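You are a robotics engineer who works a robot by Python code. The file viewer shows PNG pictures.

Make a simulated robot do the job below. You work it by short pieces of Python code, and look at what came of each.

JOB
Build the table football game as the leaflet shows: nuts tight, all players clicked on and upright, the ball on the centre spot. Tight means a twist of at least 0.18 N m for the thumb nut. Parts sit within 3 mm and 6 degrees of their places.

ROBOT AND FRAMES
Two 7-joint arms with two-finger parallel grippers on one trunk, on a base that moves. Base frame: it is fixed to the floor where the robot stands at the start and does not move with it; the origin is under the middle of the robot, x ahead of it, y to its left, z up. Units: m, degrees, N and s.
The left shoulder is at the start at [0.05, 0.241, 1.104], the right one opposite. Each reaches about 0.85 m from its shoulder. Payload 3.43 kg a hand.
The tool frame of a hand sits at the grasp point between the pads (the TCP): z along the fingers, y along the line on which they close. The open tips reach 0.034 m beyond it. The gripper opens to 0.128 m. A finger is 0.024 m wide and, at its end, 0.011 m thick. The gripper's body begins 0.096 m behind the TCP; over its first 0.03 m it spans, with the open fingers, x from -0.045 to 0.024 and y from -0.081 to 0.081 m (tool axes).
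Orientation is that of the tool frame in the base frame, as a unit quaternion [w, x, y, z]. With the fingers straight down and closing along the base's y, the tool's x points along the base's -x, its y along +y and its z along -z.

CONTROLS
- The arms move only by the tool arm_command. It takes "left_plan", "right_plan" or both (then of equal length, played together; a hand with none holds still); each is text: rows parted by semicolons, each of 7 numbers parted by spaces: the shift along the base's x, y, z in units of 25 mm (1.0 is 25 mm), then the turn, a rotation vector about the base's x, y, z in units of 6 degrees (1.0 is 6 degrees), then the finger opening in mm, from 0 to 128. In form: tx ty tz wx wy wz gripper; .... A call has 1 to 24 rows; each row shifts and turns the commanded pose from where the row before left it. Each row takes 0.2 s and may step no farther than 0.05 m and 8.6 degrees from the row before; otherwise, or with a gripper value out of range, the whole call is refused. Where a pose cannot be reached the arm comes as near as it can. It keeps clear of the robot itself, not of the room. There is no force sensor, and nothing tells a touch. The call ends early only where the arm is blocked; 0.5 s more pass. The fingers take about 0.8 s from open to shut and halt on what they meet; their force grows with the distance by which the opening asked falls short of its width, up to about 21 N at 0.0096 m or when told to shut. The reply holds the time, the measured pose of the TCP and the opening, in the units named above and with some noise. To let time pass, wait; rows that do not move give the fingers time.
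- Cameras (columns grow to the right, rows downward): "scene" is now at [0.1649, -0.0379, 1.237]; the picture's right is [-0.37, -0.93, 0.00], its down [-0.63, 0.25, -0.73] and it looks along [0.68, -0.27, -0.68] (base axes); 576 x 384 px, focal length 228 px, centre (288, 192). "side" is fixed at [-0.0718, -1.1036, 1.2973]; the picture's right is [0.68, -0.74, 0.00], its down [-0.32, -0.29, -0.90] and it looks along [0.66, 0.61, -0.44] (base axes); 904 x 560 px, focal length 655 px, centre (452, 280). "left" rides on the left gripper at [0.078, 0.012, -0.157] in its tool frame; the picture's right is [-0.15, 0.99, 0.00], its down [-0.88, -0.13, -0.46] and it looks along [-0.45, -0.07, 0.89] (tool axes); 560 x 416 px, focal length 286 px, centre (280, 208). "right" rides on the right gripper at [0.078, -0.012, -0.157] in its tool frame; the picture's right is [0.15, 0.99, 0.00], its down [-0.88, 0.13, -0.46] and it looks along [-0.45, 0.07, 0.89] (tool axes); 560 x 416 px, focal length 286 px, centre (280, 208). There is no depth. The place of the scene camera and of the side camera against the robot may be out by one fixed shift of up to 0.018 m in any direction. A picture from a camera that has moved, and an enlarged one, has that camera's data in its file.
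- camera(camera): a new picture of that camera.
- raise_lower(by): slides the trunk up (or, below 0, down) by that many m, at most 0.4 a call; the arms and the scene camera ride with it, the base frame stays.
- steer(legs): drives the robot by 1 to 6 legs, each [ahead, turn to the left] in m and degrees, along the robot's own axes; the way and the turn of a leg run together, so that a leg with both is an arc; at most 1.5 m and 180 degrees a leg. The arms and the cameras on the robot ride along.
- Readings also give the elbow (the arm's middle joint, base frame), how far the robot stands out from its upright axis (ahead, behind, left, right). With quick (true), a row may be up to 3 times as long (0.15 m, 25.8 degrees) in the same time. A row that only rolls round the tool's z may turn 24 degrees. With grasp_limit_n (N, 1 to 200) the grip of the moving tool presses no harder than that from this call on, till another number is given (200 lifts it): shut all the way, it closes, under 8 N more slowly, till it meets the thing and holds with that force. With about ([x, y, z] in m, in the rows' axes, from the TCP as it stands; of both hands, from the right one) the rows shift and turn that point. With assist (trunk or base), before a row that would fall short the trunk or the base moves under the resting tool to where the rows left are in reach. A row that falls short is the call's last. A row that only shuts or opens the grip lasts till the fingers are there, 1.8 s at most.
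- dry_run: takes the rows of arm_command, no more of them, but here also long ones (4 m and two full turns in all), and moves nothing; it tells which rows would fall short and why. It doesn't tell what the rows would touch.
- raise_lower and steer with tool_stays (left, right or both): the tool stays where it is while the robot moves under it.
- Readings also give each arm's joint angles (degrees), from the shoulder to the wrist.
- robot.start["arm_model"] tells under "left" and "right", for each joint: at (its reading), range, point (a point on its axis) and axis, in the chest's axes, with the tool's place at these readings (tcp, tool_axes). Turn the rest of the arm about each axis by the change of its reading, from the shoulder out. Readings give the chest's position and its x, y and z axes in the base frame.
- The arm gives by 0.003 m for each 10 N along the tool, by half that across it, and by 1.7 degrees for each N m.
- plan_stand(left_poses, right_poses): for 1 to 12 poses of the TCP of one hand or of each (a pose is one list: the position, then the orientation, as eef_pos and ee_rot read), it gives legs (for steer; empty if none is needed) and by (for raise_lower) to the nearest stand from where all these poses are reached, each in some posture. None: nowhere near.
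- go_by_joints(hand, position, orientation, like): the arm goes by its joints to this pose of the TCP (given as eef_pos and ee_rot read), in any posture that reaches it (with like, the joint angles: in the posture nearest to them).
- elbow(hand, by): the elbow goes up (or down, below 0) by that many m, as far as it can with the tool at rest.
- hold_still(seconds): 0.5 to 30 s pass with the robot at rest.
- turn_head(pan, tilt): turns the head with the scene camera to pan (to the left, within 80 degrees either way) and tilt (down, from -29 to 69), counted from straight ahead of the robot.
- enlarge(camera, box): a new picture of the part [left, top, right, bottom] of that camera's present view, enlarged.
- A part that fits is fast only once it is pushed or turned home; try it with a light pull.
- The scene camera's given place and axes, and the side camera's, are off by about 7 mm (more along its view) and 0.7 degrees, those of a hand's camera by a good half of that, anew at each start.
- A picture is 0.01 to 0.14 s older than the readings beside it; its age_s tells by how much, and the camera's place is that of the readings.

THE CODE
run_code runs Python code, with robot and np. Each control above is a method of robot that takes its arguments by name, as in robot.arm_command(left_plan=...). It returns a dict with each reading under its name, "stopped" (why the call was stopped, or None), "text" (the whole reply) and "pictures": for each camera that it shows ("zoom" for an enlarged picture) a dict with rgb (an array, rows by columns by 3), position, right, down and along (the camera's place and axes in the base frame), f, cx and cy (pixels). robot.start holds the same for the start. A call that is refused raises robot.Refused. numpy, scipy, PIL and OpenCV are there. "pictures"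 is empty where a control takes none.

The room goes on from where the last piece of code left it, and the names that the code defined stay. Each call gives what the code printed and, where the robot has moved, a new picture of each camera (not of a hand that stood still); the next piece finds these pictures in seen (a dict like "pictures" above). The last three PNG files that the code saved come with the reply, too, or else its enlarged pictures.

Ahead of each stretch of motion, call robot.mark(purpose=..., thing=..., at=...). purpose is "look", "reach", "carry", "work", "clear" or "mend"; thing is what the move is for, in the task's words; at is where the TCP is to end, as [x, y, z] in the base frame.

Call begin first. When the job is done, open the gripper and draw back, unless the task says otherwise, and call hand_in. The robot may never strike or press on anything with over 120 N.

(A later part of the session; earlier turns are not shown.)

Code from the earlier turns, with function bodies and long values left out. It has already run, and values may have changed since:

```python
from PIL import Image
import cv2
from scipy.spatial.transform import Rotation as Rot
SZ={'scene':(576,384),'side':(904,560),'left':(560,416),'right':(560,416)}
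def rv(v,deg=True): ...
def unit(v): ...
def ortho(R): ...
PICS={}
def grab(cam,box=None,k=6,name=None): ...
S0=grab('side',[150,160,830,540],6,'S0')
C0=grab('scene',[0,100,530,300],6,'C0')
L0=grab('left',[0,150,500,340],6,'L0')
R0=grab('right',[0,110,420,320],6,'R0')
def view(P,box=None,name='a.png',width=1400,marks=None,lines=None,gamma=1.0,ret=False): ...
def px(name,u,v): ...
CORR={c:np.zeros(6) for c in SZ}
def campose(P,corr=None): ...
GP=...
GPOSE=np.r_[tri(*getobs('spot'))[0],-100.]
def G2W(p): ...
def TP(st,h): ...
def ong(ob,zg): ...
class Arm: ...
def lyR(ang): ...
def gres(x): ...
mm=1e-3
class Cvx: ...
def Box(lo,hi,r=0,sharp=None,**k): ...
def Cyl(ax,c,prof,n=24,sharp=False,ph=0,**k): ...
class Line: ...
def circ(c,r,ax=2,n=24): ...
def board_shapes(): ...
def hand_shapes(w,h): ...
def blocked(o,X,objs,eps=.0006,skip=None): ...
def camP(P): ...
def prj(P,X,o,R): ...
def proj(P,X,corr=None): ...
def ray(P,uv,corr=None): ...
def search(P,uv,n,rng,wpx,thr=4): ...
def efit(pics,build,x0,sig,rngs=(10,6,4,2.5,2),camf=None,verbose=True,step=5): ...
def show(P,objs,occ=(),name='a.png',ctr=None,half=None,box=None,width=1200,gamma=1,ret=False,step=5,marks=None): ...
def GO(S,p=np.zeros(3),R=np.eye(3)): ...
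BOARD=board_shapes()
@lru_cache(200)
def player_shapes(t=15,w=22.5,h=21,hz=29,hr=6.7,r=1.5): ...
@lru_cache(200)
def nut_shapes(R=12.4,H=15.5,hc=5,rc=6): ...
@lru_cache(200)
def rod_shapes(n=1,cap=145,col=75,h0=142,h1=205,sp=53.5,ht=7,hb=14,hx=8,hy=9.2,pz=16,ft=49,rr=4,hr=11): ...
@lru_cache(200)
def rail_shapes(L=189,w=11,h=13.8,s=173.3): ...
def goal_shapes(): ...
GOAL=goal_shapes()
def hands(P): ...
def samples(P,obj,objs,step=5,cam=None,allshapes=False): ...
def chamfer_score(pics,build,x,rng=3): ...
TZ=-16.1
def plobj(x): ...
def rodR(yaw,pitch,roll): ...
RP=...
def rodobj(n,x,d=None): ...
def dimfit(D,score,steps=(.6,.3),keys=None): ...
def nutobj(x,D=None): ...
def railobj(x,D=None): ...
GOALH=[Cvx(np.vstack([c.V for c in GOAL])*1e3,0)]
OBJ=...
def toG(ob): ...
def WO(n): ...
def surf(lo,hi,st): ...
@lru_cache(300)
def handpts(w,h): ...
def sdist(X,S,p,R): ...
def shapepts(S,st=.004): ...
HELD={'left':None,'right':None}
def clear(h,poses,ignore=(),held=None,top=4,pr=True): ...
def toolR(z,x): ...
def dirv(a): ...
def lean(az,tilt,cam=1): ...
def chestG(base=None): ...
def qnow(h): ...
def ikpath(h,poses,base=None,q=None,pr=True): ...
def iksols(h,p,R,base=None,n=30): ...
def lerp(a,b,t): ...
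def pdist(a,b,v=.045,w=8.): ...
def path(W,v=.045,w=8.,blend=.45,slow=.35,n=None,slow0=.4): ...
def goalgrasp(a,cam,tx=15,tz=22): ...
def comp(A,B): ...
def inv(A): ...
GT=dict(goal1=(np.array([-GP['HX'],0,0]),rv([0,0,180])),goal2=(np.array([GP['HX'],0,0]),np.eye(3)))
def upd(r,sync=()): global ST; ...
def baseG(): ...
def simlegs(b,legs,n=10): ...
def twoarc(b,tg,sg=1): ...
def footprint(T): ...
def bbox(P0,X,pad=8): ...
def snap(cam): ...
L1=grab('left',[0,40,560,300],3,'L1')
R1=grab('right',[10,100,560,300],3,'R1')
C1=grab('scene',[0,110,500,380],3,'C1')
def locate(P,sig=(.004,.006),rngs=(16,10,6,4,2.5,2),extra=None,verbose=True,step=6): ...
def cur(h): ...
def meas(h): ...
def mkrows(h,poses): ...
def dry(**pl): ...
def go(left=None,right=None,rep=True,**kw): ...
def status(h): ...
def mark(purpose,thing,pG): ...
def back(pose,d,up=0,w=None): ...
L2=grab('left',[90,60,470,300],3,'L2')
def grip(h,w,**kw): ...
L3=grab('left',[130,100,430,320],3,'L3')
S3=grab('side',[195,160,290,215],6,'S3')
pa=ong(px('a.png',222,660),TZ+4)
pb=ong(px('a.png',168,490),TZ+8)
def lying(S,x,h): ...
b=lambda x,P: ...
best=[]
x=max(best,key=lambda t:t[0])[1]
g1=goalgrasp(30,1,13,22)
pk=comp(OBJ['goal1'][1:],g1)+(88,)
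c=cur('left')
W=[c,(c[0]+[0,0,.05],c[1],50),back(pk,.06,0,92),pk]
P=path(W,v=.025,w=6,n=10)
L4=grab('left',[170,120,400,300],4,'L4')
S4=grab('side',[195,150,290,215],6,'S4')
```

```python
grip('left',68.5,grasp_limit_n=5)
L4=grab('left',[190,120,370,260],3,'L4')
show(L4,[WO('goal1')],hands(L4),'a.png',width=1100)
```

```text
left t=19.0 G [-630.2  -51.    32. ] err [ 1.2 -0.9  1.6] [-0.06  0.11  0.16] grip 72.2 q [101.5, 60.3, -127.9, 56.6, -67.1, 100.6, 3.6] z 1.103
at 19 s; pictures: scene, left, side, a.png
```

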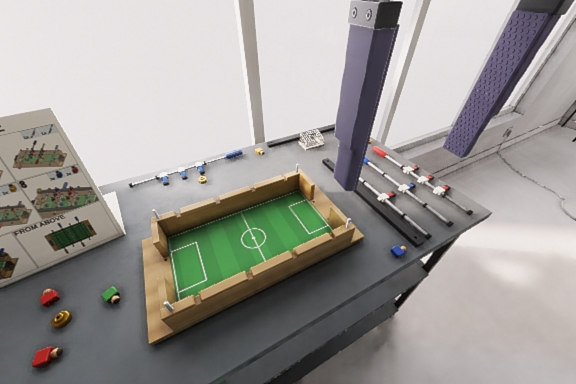

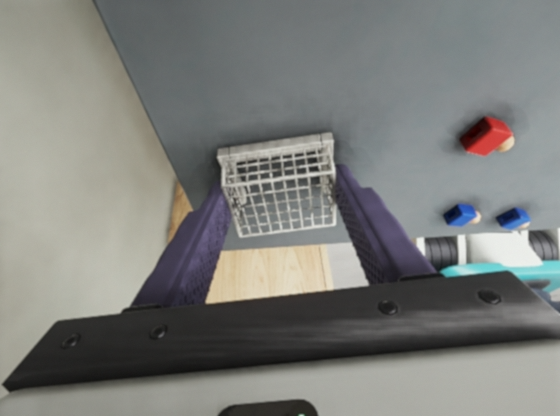

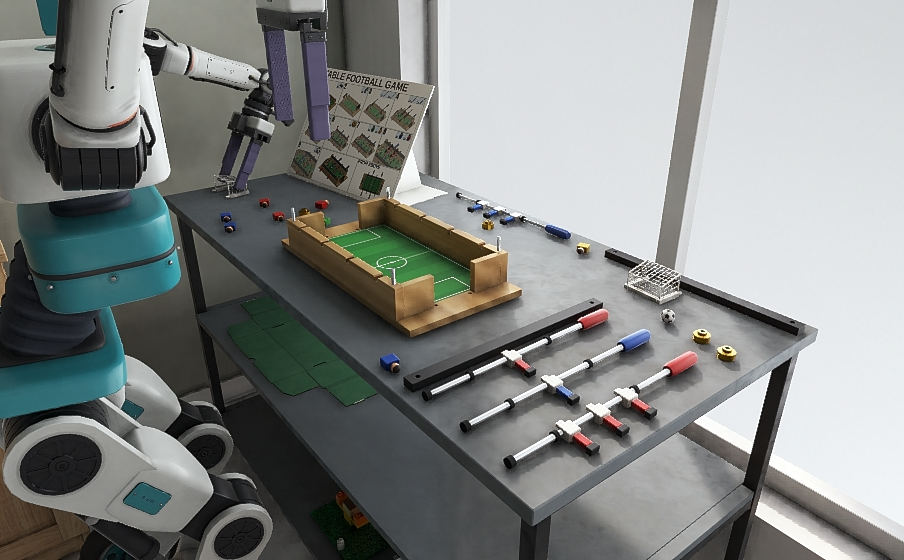

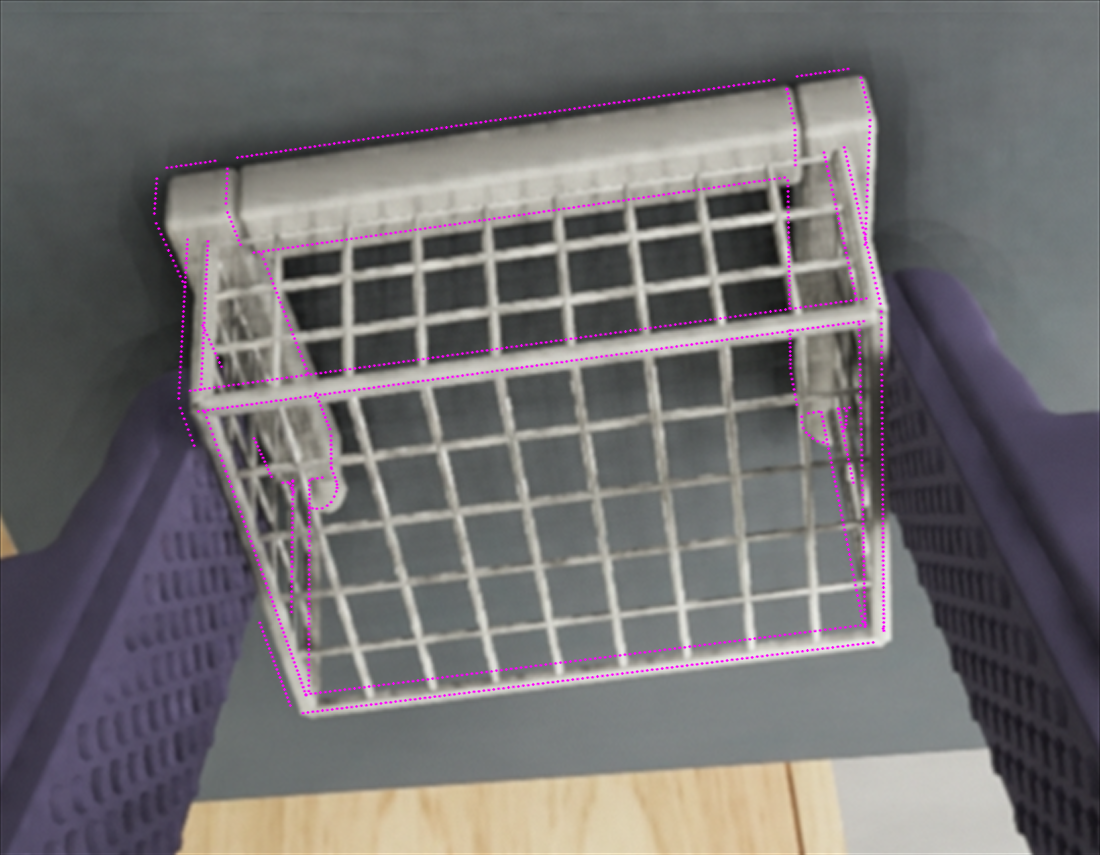

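```python
grip('left',66,grasp_limit_n=10)
def handW(P):
    """hand pose implied by a hand-camera picture (nominal mount), incl. locate shift"""
    h=P['cam'];o,R=camP(P);c=CORR[h];R0=R@Rot.from_rotvec(c[3:]).as_matrix().T;o0=o-R0@c[:3]
    return comp((o0,R0),inv(MOUNT[h]))
MOUNT={}
for h,P,sy in(('left',L0,1),('right',R0,-1)):
    Rs=[TP(Q['st'],h)[1].T@Q['R'] for Q in ([L0,L1,L2,L3,L4] if h=='left' else [R0,R1])];ps=[(Q['pos']-TP(Q['st'],h)[0])@TP(Q['st'],h)[1] for Q in ([L0,L1,L2,L3,L4] if h=='left' else [R0,R1])]
    print(np.array(ps)*1e3,[Rot.from_matrix(r@Rs[0].T).as_rotvec(degrees=True) for r in Rs]);print(ortho(sum(Rs)).T)
    MOUNT[h]=(np.array([.078,sy*.012,-.157]),ortho(sum(Rs)))
```

```text
left t=19.4 G [-630.2  -51.    32. ] err [ 1.2 -0.9  1.6] [-0.06  0.11  0.16] grip 71.8 q [101.5, 60.3, -127.9, 56.6, -67.1, 100.6, 3.6] z 1.103
[[  78.278    11.0566 -156.1   ]
 [  78.8616   12.2709 -155.7   ]
 [  79.117     9.9083 -155.0498]
 [  78.1033   12.2814 -154.6851]
 [  79.3996   11.5728 -155.0209]] [array([0., 0., 0.]), array([ 0.1082, -0.1137, -0.173 ]), array([ 0.117 , -0.0277, -0.17  ]), array([ 0.0878,  0.2432, -0.0914]), array([ 0.0549, -0.0521,  0.093 ])]
[[-0.1471  0.9891  0.001 ]
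 [-0.8803 -0.1304 -0.4562]
 [-0.4511 -0.068   0.8899]]
[[  77.3836  -13.2    -158.2551]
 [  78.8546  -12.1538 -157.6408]] [array([0., 0., 0.]), array([-0.1401, -0.2139, -0.0102])]
[[ 0.1467  0.9892 -0.0017]
 [-0.8805  0.1298 -0.4559]
 [-0.4508  0.0683  0.89  ]]
at 19 s; pictures: scene, side
```

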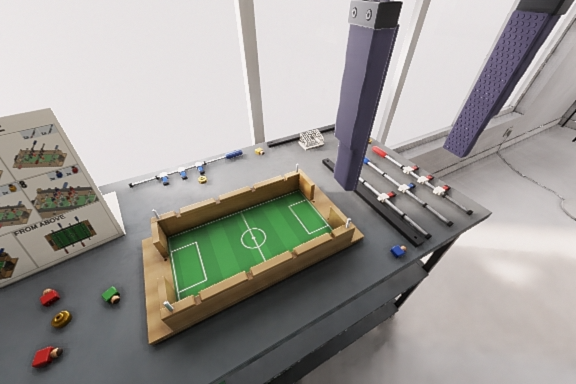

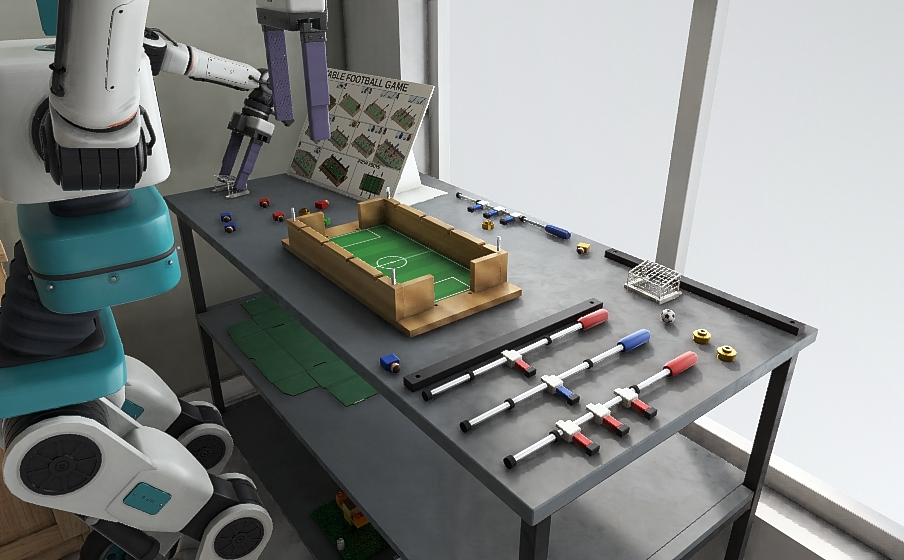

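```python
def hold(h,n):
    HELD[h]=(n,*comp(inv(cur(h)[:2]),OBJ[n][1:]))
def handfor(h,pose,w=None): return comp(pose,inv(HELD[h][1:]))+(cur(h)[2] if w is None else w,)
def heldpose(h): return comp(cur(h)[:2],HELD[h][1:])
HELD['left']=('goal1',*inv(g1))
c=cur('left');tg=GT['goal1'];hov=handfor('left',(tg[0]+[-.016,0,.017],tg[1]))
W=[c,(c[0]+[.01,0,.07],c[1],c[2]),(hov[0]+[-.06,0,.08],hov[1],c[2]),hov]
W[2]=(W[2][0],lerp(c,hov,.92)[1],c[2])
P=path(W,v=.04,w=8,slow0=.3);print(len(P));clear('left',P,top=6);ikpath('left',P)
if dry(left=P):
    mark('carry','goal',handfor('left',tg)[0]);go(left=P)
```

```text
20
 clear left ['held-board 8@19', 'fing-board 19@19', 'held-table 21@0', 'held-green 28@19', 'fing-table 31@0', 'fing-green 43@19']
 ik left maxerr 0.0@2 end [ 61.  63. -76.  96. -45.  51. -79.] min j4 58 j7 -79..7 j6 51..109
 dry: every row is in reach
 left t=23.9 G [-243.3    0.4   54.4] err [ 0.5  0.4 -1.6] [-0.07 -0.02 -0.  ] grip 71.7 q [82.9, 62.5, -104.9, 95.6, -27.7, 45.3, -90.2] z 1.103
at 24 s; pictures: scene, left, side
```

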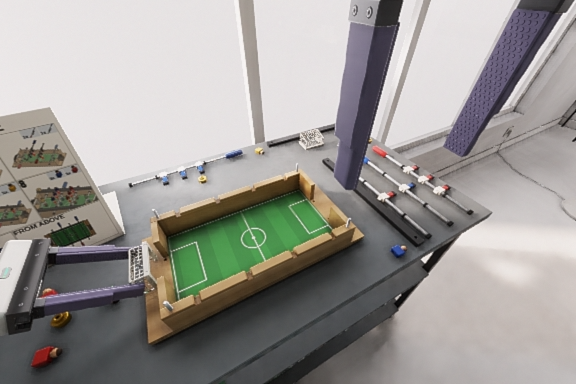

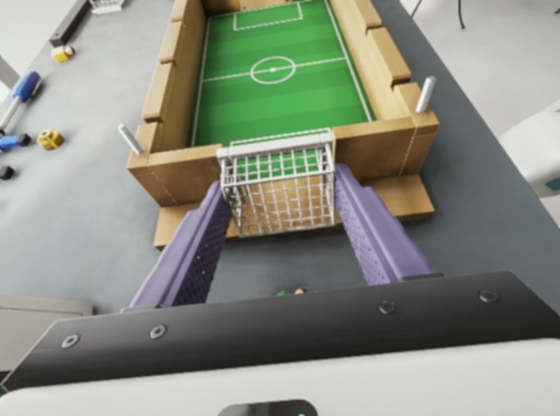

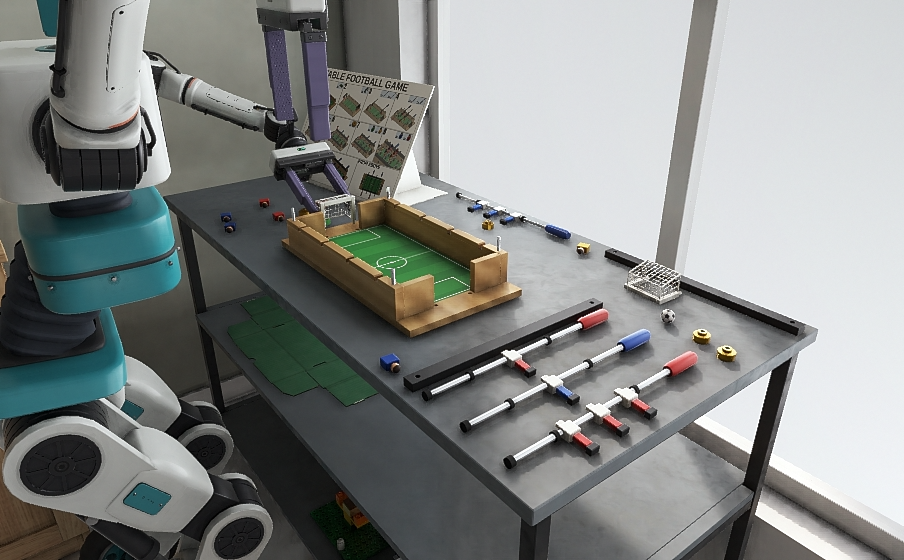

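```python
L5=grab('left',[100,0,460,260],3,'L5');C5=grab('scene',[100,180,290,345],6,'C5');S5=grab('side',[275,170,425,263],6,'S5')
def samples(P,obj,objs,step=5,cam=None,allshapes=False):
    S,p,R=obj;o,Rc=cam or camP(P);H,W=P['rgb'].shape[:2];out=[];pend=[]
    def vis(A,skip=None):
        X=A[:,:3]@R.T+p;uv,z=prj(P,X,o,Rc)
        m=(uv[:,0]>3)&(uv[:,0]<W-3)&(uv[:,1]>3)&(uv[:,1]<H-3);A=A[m];X=X[m]
        if len(A)==0: return A
        ob2=[([c for c in S2 if c is not skip] if S2 is S and p2 is p else S2,p2,R2) for S2,p2,R2 in objs]
        return A[~blocked(o,X,ob2)]
    base=0
    for c in S:
        b0=base;base+=len(c.V)
        if not (c.fit or allshapes): continue
        uv,z=prj(P,c.V@R.T+p,o,Rc)
        if z.min()<.01 or uv[:,0].max()<-200 or uv[:,0].min()>W+200 or uv[:,1].max()<-200 or uv[:,1].min()>H+200: continue
        L=[]
        def seg(i,j,r,kind):
            d=uv[j]-uv[i];l=np.hypot(*d)
            if l<1e-6: return None
            n=np.array([d[1],-d[0]])/l;k=int(min(l/step,200)+((i*7+j*3)*.618)%1)
            if k==0: return None
            t=((np.arange(k)+.5)/k)[:,None];A=np.hstack([c.V[i]*(1-t)+c.V[j]*t,np.tile([r,n[0],n[1],kind,b0+i,b0+j],(k,1)),t]);L.append(A);return A
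        if isinstance(c,Line):
            for i in range(len(c.V)-1): seg(i,i+1,0,c.w if c.kind=='ridge' else 0)
        elif len(c.V)==1:
            k=max(8,int(6.28*c.r*P['f']/z[0]/step))
            for a in np.arange(k)*6.283/k:
                n=np.array([np.cos(a),np.sin(a)]);d=(c.V[0]@R.T+p-o);v=Rc@np.r_[n,0];v=unit(v-d*(v@d)/(d@d));L.append(np.r_[c.V[0]+R.T@v*c.r,0,n,0,b0,b0,0][None])
        else:
            hv=cv2.convexHull(uv.astype(np.float32),returnPoints=False,clockwise=False).ravel();done=set()
            for i,j in zip(hv,np.roll(hv,-1)):
                A=seg(i,j,0,0);done.add((min(i,j),max(i,j)))
                if c.r>0 and A is not None:
                    a=(c.V[i]@R.T+p-o);v=unit(np.cross(a,R@(c.V[j]-c.V[i])));v*=np.sign(v@(Rc@np.r_[A[0,4:6],0]));A[:,:3]+=R.T@v*c.r
            for i,j in c.edges:
                if (min(i,j),max(i,j)) not in done: seg(i,j,0,0)
        if L:
            if getattr(c,'r',0)>0: out.append(vis(np.vstack(L),c))
            else: pend.append(np.vstack(L))
    if pend: out.append(vis(np.vstack(pend)))
    return np.vstack(out) if out else np.zeros((0,10))
def occl(P,skip=()):
    if 'occ' not in P:
        P['occ']={n:WO(n) for n in OBJ if n not in('board','table','room','leaflet') and not any(v and v[0]==n for v in HELD.values())}
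    return hands(P)+[v for n,v in P['occ'].items() if n not in skip]
OBJ['goal1'][1:]=heldpose('left')
for P in(L0,R0,C0,S0,L1,R1,C1): occl(P)
for P in(L5,C5,S5): occl(P);P['occ']['goal1']=GO(GOALH,*OBJ['goal1'][1:]);locate(P,extra=[P['occ']['goal1']])
def calib(pics,iters=2,fitGP=True,sp=.0006,sr=.0015):
    global GP,GPOSE,CORR,BOARD
    cams=list(SZ);gk=list(GP)
    for it in range(iters):
        V0=np.vstack([c.V for c in BOARD]);dV=[]
        for k in gk:
            GP[k]+=1e-4;dV.append((np.vstack([c.V for c in board_shapes()])-V0)/1e-4);GP[k]-=1e-4
        dV=np.array(dV);D=[]
        for P in pics:
            ob=WO('board');A=samples(P,ob,[ob]+occl(P),7);uv,z=prj(P,A[:,:3]@ob[2].T+ob[1],*camP(P));off,ok=search(P,uv,A[:,4:6],2.5,A[:,6]*P['f']/z,5);A=A[ok]
            t=A[:,9:10];dX=dV[:,A[:,7].astype(int)]*(1-t)+dV[:,A[:,8].astype(int)]*t
            D.append((P,A,uv[ok]+off[ok,None]*A[:,4:6],dX,np.where(A[:,6]>0,1.5,1)))
        ng=len(gk);x0=np.r_[np.zeros(4+ng),np.concatenate([CORR[c] for c in cams]),np.concatenate([P.get('d',np.zeros(6)) for P in pics])];mu=np.zeros(len(x0))
        sig=np.r_[[.02]*3,1,[.002 if fitGP else 1e-7]*ng,np.concatenate([[.01]*6 if c in('scene','side') else [.0025]*3+[.004]*3 for c in cams]),np.concatenate([[1e-6]*6 if P['cam']=='side' else ([sp]*3+[sr]*3 if P['cam']!='scene' else [.002]*3+[sr]*3) for P in pics])]
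        def res(x):
            co={c:x[4+ng+6*j:][:6] for j,c in enumerate(cams)};Rg=rv([0,0,GPOSE[3]+x[3]]);r=[]
            for i,(P,A,t,dX,w) in enumerate(D):
                o,R=campose(P,co);d=x[28+ng+6*i:][:6];X=(A[:,:3]+np.tensordot(x[4:4+ng],dX,1))@Rg.T+GPOSE[:3]+x[:3]
                r.append(((prj(P,X,o+d[:3],Rot.from_rotvec(d[3:]).as_matrix()@R)[0]-t)*A[:,4:6]).sum(1)*w)
            return np.concatenate(r)
        x=x0.copy()
        for k in range(5):
            r=res(x)
            if k in(0,2): J=np.array([(res(x+np.eye(len(x))[i]*sig[i]*1e-3)-r)/1e-3 for i in range(len(x))]).T
            w=1/(1+(r/.6)**2)/6;Hm=J.T@(J*w[:,None])+np.eye(len(x));x=x-sig*np.linalg.solve(Hm,J.T@(w*r)+(x-mu)/sig)
        sd=sig*np.sqrt(np.diag(np.linalg.inv(Hm)))
        GPOSE=GPOSE+x[:4];GP={k:float(GP[k]+v) for k,v in zip(gk,x[4:])};CORR={c:x[4+ng+6*j:][:6] for j,c in enumerate(cams)}
        for i,P in enumerate(pics): P['d']=x[28+ng+6*i:][:6]
        BOARD=board_shapes();OBJ['board'][0]=BOARD
    print('med',np.median(np.abs(res(x))),GPOSE,sd[:4]);print({k:round(v*1000,2) for k,v in GP.items()})
    for j,c in enumerate(cams): print(c,CORR[c][:3]*1000,np.degrees(CORR[c][3:]),'sd',(sd[4+ng+6*j:][:3]*1e3).round(2))
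    for P in pics: print(P['name'],P['d'][:3]*1e3,np.degrees(P['d'][3:]))
CAL=[L0,R0,C0,S0,L1,R1,C1,L5,C5,S5];GP_old=dict(GP)
calib(CAL)
show(L5,[WO('board')],occl(L5),'a.png',width=1400)
```

```text
locate left shift mm [-0.9231 -1.8386  0.6681] rot deg [0.0877 0.036  0.0072] score 1517
locate scene shift mm [ 3.3378  0.9991 -2.0052] rot deg [-0.0522 -0.0066 -0.114 ] score 1821
locate side shift mm [ 0.1647  2.0229 -1.5302] rot deg [ 0.0287 -0.0158 -0.0582] score 1132
med 0.39898534691059 [   0.6686   -0.2918    0.7967 -100.2279] [0.0008 0.001  0.0014 0.0748]
{'PX': 173.08, 'PY': 92.17, 'QX': 119.23, 'QY': 50.3, 'HX': 185.81, 'HY': 35.01, 'SX': 173.9, 'SY': 107.11, 'SZ': 80.73, 'BL': 228.07, 'BW': 115.2, 'BZ': -12.12, 'WL': 189.74, 'WH': 54.91, 'WI': 177.98, 'GW': 41.77, 'CR': 27.06}
scene [-0.5611  0.7685 11.8732] [ 0.2043 -0.1881  0.2913] sd [1.37 1.35 1.93]
side [  4.5709   6.6651 -10.7135] [-0.0227  0.4882  0.2261] sd [1.82 1.41 1.34]
left [-1.1006 -1.8871 -2.0228] [ 0.03    0.1523 -0.1121] sd [0.79 0.53 1.57]
right [ 1.412  -1.4035  0.7566] [-0.4332 -0.2464 -0.0387] sd [1.13 0.87 1.48]
L0 [ 0.0359 -0.0139 -0.3549] [-0.0199 -0.0092  0.0326]
R0 [-0.2172  0.0668 -0.0754] [ 0.0061 -0.0046 -0.0137]
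C0 [-1.5578 -0.0345  0.1388] [-0.0046  0.0192  0.0092]
S0 [0. 0. 0.] [ 0. -0.  0.]
L1 [ 0.0506 -0.0912  0.0615] [ 0.026  -0.0448 -0.0535]
R1 [ 0.1493 -0.0371 -0.0002] [-0.0458 -0.0497  0.0026]
C1 [ 0.6624 -0.2166 -0.1222] [-0.0082 -0.0356 -0.0048]
L5 [-0.0164  0.1742  0.405 ] [-0.0401  0.0442  0.0266]
C5 [ 1.1152 -0.3695 -0.3617] [ 0.0105  0.0075 -0.0058]
S5 [-0. -0. -0.] [-0.  0. -0.]
at 24 s; pictures: a.png
```

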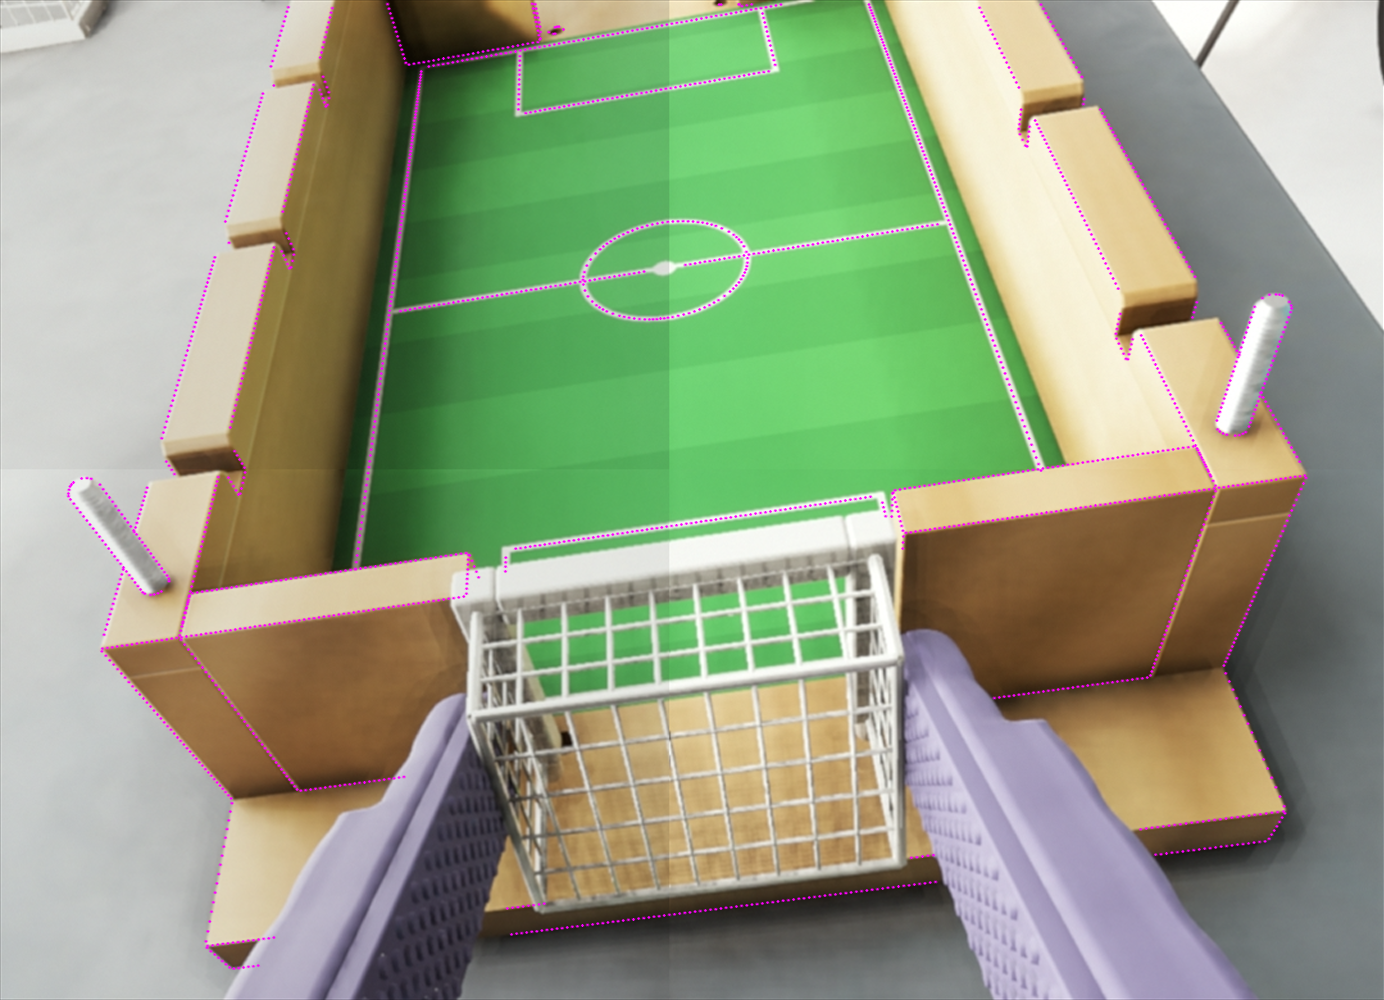

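```python
GP.update({k:v*mm for k,v in dict(PX=173,PY=92,QX=119.2,QY=50.3,HX=186,HY=35,SX=174,SY=107,SZ=80.8,BL=228,BW=115,BZ=-12,WL=190,WH=55,WI=178,GW=41.9,CR=27).items()})
BOARD=board_shapes();OBJ['board'][0]=BOARD;calib(CAL,1,False)
def fitobj(n,pics,sp=.002,sr=2.,rngs=(10,6,4,2.5,2),start=None,flat=False,S=None,step=4,verbose=True,occ=None):
    S0_,p,R=OBJ[n];S=S or S0_
    if start is not None: p,R=start
    pose=lambda x:(p+x[:3]*mm,rv(x[3:])@R)
    s=np.r_[np.ones(3)*sp*1e3,np.ones(3)*sr]
    if flat: s[[2,3,4]]=[.4,.02,.02]
    O={id(P):[WO('board')]+(occl(P,[n]) if occ is None else occ(P)) for P in pics}
    b=lambda x,P:([GO(S,*pose(x))],O[id(P)])
    x=efit(pics,b,np.zeros(6),s,rngs=rngs,step=step,verbose=verbose);return pose(x)
for n in OBJ:
    if n in('board','table','room','leaflet','goal1'): continue
    OBJ[n][1]=OBJ[n][1]*1.004;print(n,end=' ')
    OBJ[n][1:]=fitobj(n,[S0,C0,L0,R0,L1,R1,C1],flat=n not in RP,rngs=(5,3,2),occ=hands);print('    ',OBJ[n][1]*1e3)
```

```text
med 0.5752593499474472 [   0.6683   -0.2918    0.7966 -100.1916] [0.0008 0.001  0.0013 0.0743]
{'PX': 173.0, 'PY': 92.0, 'QX': 119.2, 'QY': 50.3, 'HX': 186.0, 'HY': 35.0, 'SX': 174.0, 'SY': 107.0, 'SZ': 80.8, 'BL': 228.0, 'BW': 115.0, 'BZ': -12.0, 'WL': 190.0, 'WH': 55.0, 'WI': 178.0, 'GW': 41.9, 'CR': 27.0}
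scene [-0.8217  0.5129 11.8877] [ 0.1678 -0.1626  0.2441] sd [1.35 1.35 1.92]
side [ 5.8951  6.4483 -9.9672] [-0.035   0.4154  0.2295] sd [1.74 1.39 0.8 ]
left [-0.783 -1.918 -1.685] [ 0.0501  0.1218 -0.148 ] sd [0.78 0.53 1.56]
right [ 1.3191 -0.9954  0.8161] [-0.3833 -0.2384 -0.0594] sd [1.12 0.87 1.45]
L0 [ 0.2907 -0.1136 -0.4362] [-0.0234  0.0116  0.0105]
R0 [-0.285   0.1363 -0.1355] [-0.0001 -0.0148 -0.019 ]
C0 [-1.5394 -0.2166  0.4057] [0.0136 0.0309 0.0088]
S0 [0. 0. 0.] [ 0. -0.  0.]
L1 [-0.0865 -0.0827 -0.0458] [ 0.0134 -0.0341 -0.0391]
R1 [ 0.2166 -0.1313  0.0674] [-0.0364 -0.0347  0.0111]
C1 [ 0.6911 -0.2403 -0.1044] [-0.0118 -0.0274  0.003 ]
L5 [-0.1443  0.2914  0.5857] [-0.0139  0.055   0.0206]
C5 [ 1.1319 -0.1622 -0.6393] [-0.0071 -0.0055 -0.0128]
S5 [-0. -0. -0.] [-0.  0. -0.]
ball fit [-0.2391 -0.1226  0.0186  0.     -0.      0.0181] sd [0.2509 0.3939 0.2419 0.02   0.02   1.9911] n [60, 24] med 0.36
     [432.0579 239.5944  -5.6815]
redA fit [ 0.9075 -0.2223  0.0615 -0.0001 -0.0001 -0.1181] sd [0.1801 0.175  0.1482 0.02   0.02   0.6216] n [63, 47, 38, 47, 40, 46] med 0.36
     [-389.277    49.6561   -9.1753]
redB fit [ 0.9772 -0.1372  0.1428 -0.0001 -0.0001  0.0674] sd [0.1038 0.1646 0.1396 0.02   0.02   0.443 ] n [67, 63, 82, 29, 57, 42, 60] med 0.48
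     [-390.962   -51.5388   -9.094 ]
redC fit [ 1.412  -0.2311  0.1287 -0.     -0.0001  0.0782] sd [0.1493 0.1882 0.1551 0.02   0.02   0.5066] n [63, 63, 79, 56] med 0.49
     [-497.856   -36.7853   -9.1081]
blueA fit [ 1.1722  0.1398  0.1637  0.     -0.0002 -0.0991] sd [0.1316 0.1734 0.158  0.02   0.02   0.4697] n [66, 70, 83] med 0.49
     [-458.1489 -144.2693   -9.0731]
blueB fit [ 0.8464  0.2451  0.229  -0.0001 -0.0001 -0.3043] sd [0.1283 0.1545 0.1387 0.02   0.02   0.4519] n [70, 68, 82, 23] med 0.48
     [-391.9194 -156.9548   -9.0078]
green fit [ 0.6219 -0.2651  0.1798 -0.0001 -0.0001  0.0311] sd [0.1778 0.1662 0.1748 0.02   0.02   0.5773] n [25, 53, 71, 48, 40, 44] med 0.50
     [-295.0444   20.241    -9.057 ]
blueC fit [-0.4744  0.0594  0.114   0.0001 -0.0001  0.2691] sd [0.0783 0.1316 0.0881 0.02   0.02   0.4041] n [104, 60, 93, 47, 37] med 0.47
     [ 260.1984 -177.9632   -9.1228]
yellow fit [ 0.2918 -0.6013  0.0547 -0.0002 -0.0001 -0.0137] sd [0.3119 0.3343 0.187  0.02   0.02   0.7071] n [76, 35, 22] med 0.35
     [153.0508 357.2759  -9.1821]
rk fit [-0.3066  0.1739  0.0649  0.1016  0.2422 -0.139 ] sd [0.0279 0.0569 0.0286 0.0174 0.2116 0.0179] n [657, 355, 338, 188, 144, 147] med 0.39
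     [366.0904 -36.7543  -7.6306]
bk fit [-0.289   0.2585  0.1409  0.0109  0.3424 -0.0263] sd [0.0271 0.0579 0.0284 0.0159 0.2004 0.0156] n [683, 364, 384, 74, 159, 183] med 0.39
     [446.1123 -36.697   -7.5785]
r3 fit [ 0.007  -0.3385  0.5437  0.0444  0.0913 -0.0584] sd [0.0361 0.0554 0.0429 0.0206 0.1034 0.0179] n [973, 406, 294, 278] med 0.42
     [526.212  -36.758   -7.4938]
b3 fit [ 0.6113 -0.7424  0.0799  0.0445  0.0755  0.1581] sd [0.1255 0.149  0.0904 0.1936 0.0438 0.0717] n [609, 379, 44, 281] med 0.53
     [-104.5069  359.9119   -7.6505]
nut1 fit [0.972  0.0578 0.1572 0.0003 0.0001 1.0152] sd [0.0956 0.1174 0.1219 0.02   0.02   1.4353] n [80, 90, 127, 83, 73, 94] med 0.47
     [-367.0185    3.0144   -0.0436]
nut2 fit [ 0.2933 -0.2132 -0.1199  0.0002  0.0001 -0.2349] sd [0.1874 0.2177 0.1411 0.02   0.02   1.8994] n [102, 60, 59, 42] med 0.42
     [-56.1713 282.0254  -0.3207]
nut3 fit [ 0.3836 -0.4987  0.0116  0.0003  0.     -0.468 ] sd [0.1548 0.2752 0.1657 0.02   0.02   1.5613] n [150, 57, 2] med 0.53
     [497.6267 233.1672  -0.1892]
nut4 fit [ 0.2769 -0.6023  0.0716  0.0003  0.     -0.5592] sd [0.1364 0.2575 0.1593 0.02   0.02   1.5702] n [158, 58] med 0.45
     [547.3827 218.8441  -0.1292]
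rail1 fit [ 0.0387 -0.6174  0.3267  0.018  -0.0061 -0.0705] sd [0.0284 0.0616 0.0259 0.0112 0.0198 0.0142] n [688, 487, 337, 344, 251, 246] med 0.31
     [330.9526  -0.0007 -15.8377]
rail2 fit [ 0.2952  0.169  -0.1594 -0.0032  0.0044  0.0117] sd [0.1698 0.3842 0.2034 0.0199 0.019  0.0435] n [674, 189, 160] med 0.29
     [391.4013 371.4513 -16.3238]
goal2 fit [ 0.303  -0.8924  0.0445  0.0045 -0.0005 -0.168 ] sd [0.1384 0.2009 0.1125 0.0197 0.0193 0.1036] n [763, 39, 180] med 0.50
     [352.384  331.6975 -12.1039]
at 24 s; pictures: none, as the robot has not moved
```

```python
def rel(pose,tg): return (pose[0]-tg[0])*1e3,Rot.from_matrix(pose[1]@tg[1].T).as_rotvec(degrees=True)
def panel(pics,objs,ctr,half,name='a.png',width=560,gamma=1,occ=None,step=5):
    ims=[show(P,objs,[WO('board')]+(occ(P) if occ else hands(P)),ctr=G2W(ctr),half=half,width=width,ret=True,gamma=gamma,step=step) for P in pics]
    h=min(i.shape[0] for i in ims);Image.fromarray(np.hstack([i[:h] for i in ims])).save(name)
GT=dict(goal1=(np.array([-GP['HX'],0,0]),rv([0,0,180])),goal2=(np.array([GP['HX'],0,0]),np.eye(3)))
ps=fitobj('goal1',[L5,C5,S5],start=heldpose('left'),occ=hands);print(rel(ps,GT['goal1']))
for P in(L5,C5,S5): print(P['name'],rel(fitobj('goal1',[P],start=ps,occ=hands,rngs=(3,2),verbose=False),GT['goal1']))
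panel([L5,C5,S5],[GO(GOAL,*ps)],ps[0]+[-.01,0,.02],.052,width=640)
```

```text
fit [ 1.1461  1.2753 -1.3056 -0.2142  1.0412  0.1398] sd [0.0496 0.0441 0.0366 0.0587 0.0745 0.0593] n [806, 539, 445] med 0.54
(array([-15.0297,   1.0851,  16.2684]), array([-0.2148,  1.0409,  0.0735]))
L5 (array([-14.9365,   1.3311,  15.895 ]), array([0.0523, 1.3422, 0.1672]))
C5 (array([-15.0842,   1.9347,  15.3178]), array([-0.0858,  0.4898, -0.022 ]))
S5 (array([-15.2795,   1.3848,  16.102 ]), array([-0.3086,  0.6385,  0.079 ]))
at 24 s; pictures: a.png
```

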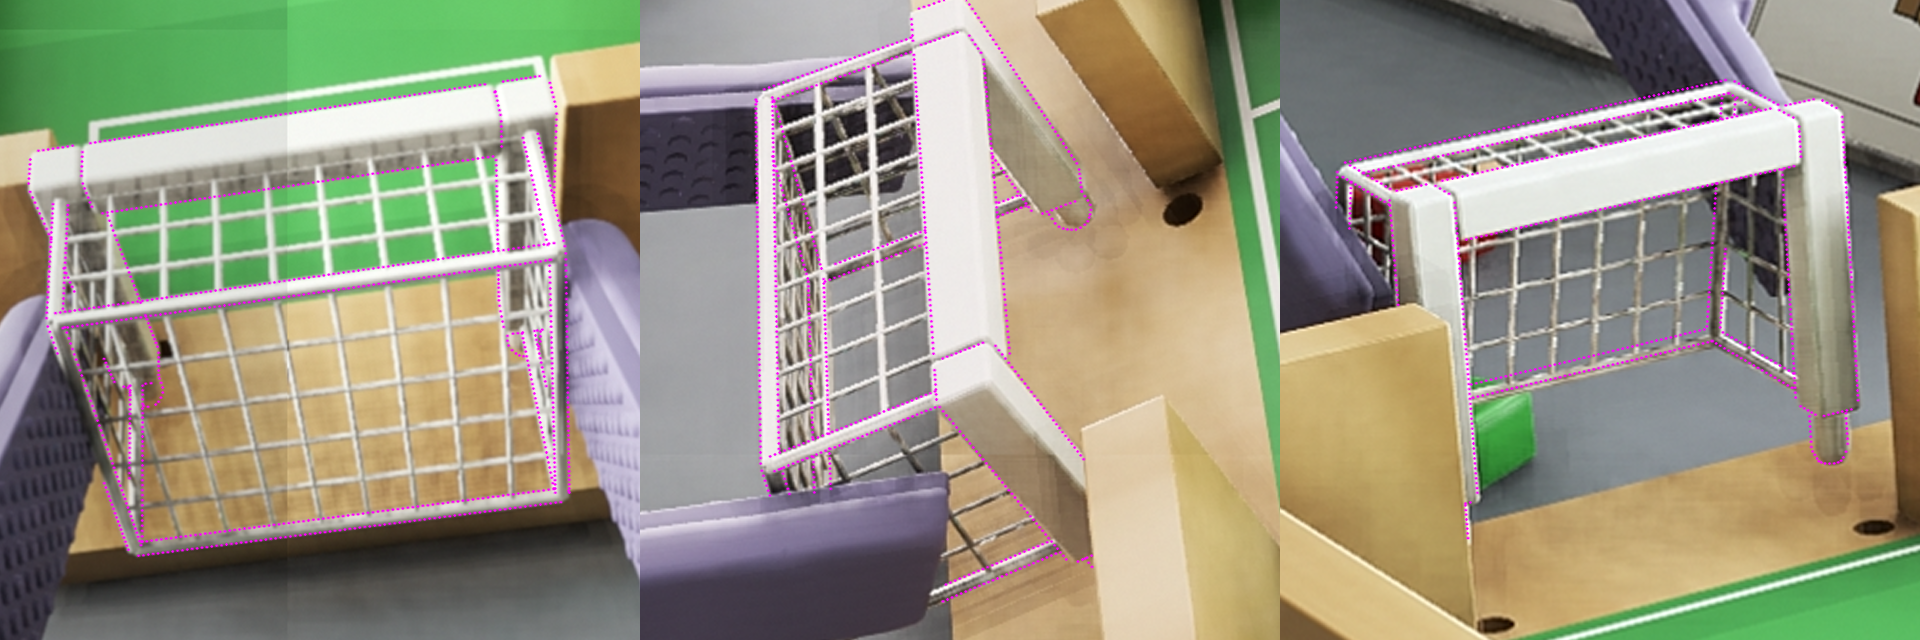

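```python
def sethold(h,n,ps): OBJ[n][1:]=ps;hold(h,n)
def off(tg,d,r=(0,0,0)): return (tg[0]+np.array(d)*mm,rv(r)@tg[1])
def seg(h,poses,ns):
    out=[];a=cur(h)
    for b,n in zip(poses,ns): out+=[lerp(a,b,t) for t in np.arange(1,n+1)/n];a=b
    return out
def look(cam,ctr,half,k,loc=True,name=None,lochalf=None):
    P0=snap(cam);u,z=prj(P0,G2W(ctr),*camP(P0));hh=np.array(half)*np.ones(2)*P0['f']/z
    P=grab(cam,[*(u-hh),*(u+hh)],k,name or '%s%d'%(cam,len(PICS)));occl(P)
    if cam=='scene' and 'scene' in LASTD: P['d']=LASTD['scene'].copy()
    if loc and cam!='side':
        ex=[GO(GOALH if v[0][:4]=='goal' else OBJ[v[0]][0],*heldpose(h)) for h,v in HELD.items() if v]
        locate(P,sig=(.0007,.0015) if cam!='scene' else (.002,.001),rngs=(8,4,2.5,2),extra=ex)
        if cam=='scene': LASTD['scene']=P['d'].copy()
    return P
LASTD={}
sethold('left','goal1',ps);tg=GT['goal1']
go(left=seg('left',[handfor('left',off(tg,[-4,0,13])),handfor('left',off(tg,[0,0,11]))],[2,2]))
def look3(h,ctr,half=.06,hh=None,cams=None): return [look(c,ctr,(hh or half*1.6) if c in('left','right') else half,3 if c in('left','right') else 6) for c in cams or (h,'scene','side')]
pp=look3('left',tg[0]+[0,0,.03])
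ps=fitobj('goal1',pp,start=heldpose('left'),occ=hands,rngs=(5,3,2));print(rel(ps,tg))
panel(pp[1:],[GO(GOAL,*ps),WO('board')],tg[0]+[0,.035,.004],.015,width=800)
```

```text
left t=25.1 G [-229.6   -2.8   49.4] err [ 0.7 -1.5 -1.1] [-0.05  0.36  0.09] grip 71.7 q [81.4, 61.2, -104.5, 96.5, -27.5, 42.8, -90.6] z 1.103
locate left shift mm [ 0.1866 -0.656   2.0892] rot deg [ 0.0866 -0.0713 -0.0436] score 830
locate scene shift mm [ 0.162  -0.36    1.0873] rot deg [-0.0056  0.0061 -0.0036] score 328
fit [ 0.0884 -0.2529  1.2067  0.0531 -0.528   0.01  ] sd [0.0485 0.0517 0.0395 0.0687 0.0684 0.0661] n [728, 432, 406] med 0.58
(array([ 0.0894, -0.2521, 12.206 ]), array([ 0.0528, -0.5281,  0.0102]))
at 25 s; pictures: scene, left, side, a.png
```

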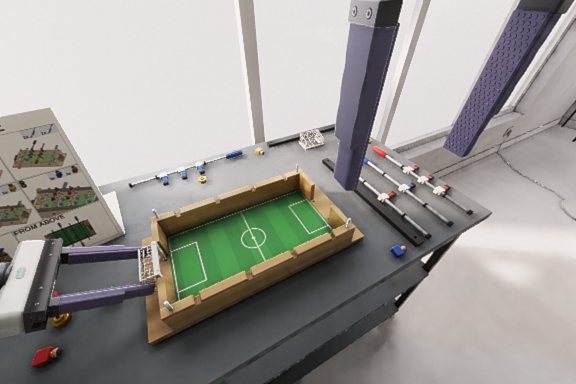

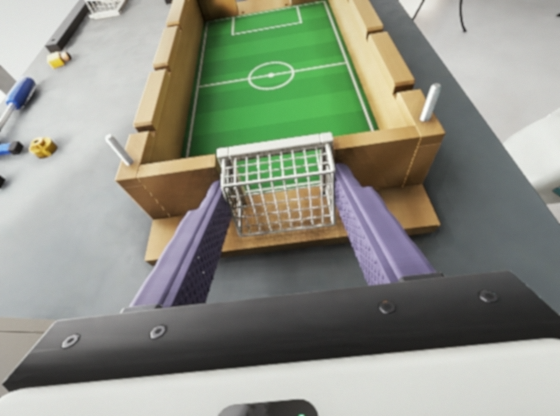

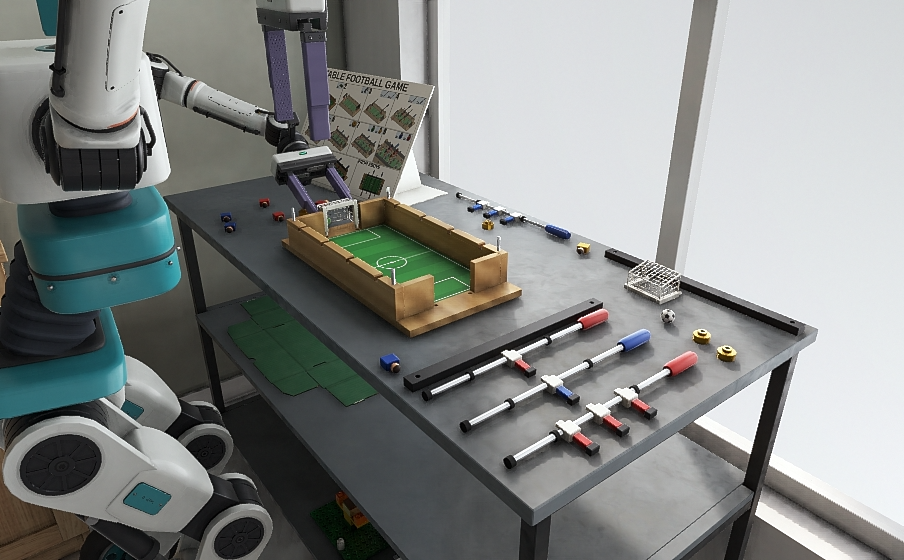

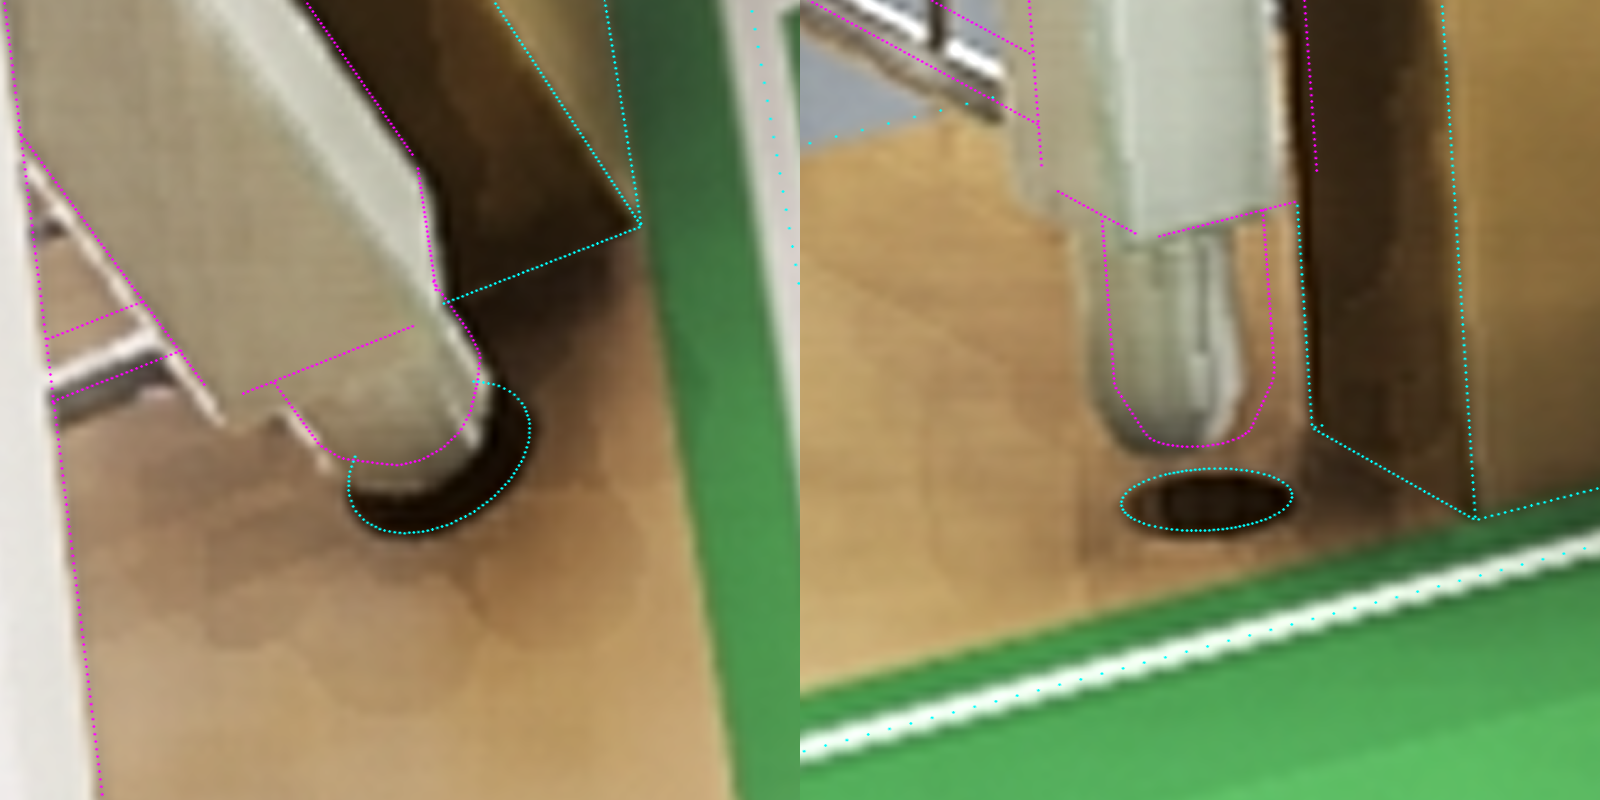

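```python
for P in pp: print(P['name'],rel(fitobj('goal1',[P],start=off(tg,[0,-1,11.5]),occ=hands,rngs=(5,3,2),verbose=False),tg))
show(pp[0],[GO(GOAL,*ps),WO('board')],hands(pp[0]),'a.png',width=1300)
show(pp[1],[GO(GOAL,*ps),WO('board')],hands(pp[1]),'b.png',width=1000)
show(pp[2],[GO(GOAL,*ps),WO('board')],hands(pp[2]),'c.png',width=1000)
```

```text
left23 (array([-0.139 , -1.2105, 12.3889]), array([ 0.2127, -0.4013,  0.0296]))
scene24 (array([ 0.018 , -1.4762, 11.9924]), array([ 0.0721, -0.696 , -0.1167]))
side25 (array([-0.0775, -1.4708, 11.9638]), array([ 0.0165, -0.7157, -0.019 ]))
at 25 s; pictures: a.png, b.png, c.png
```

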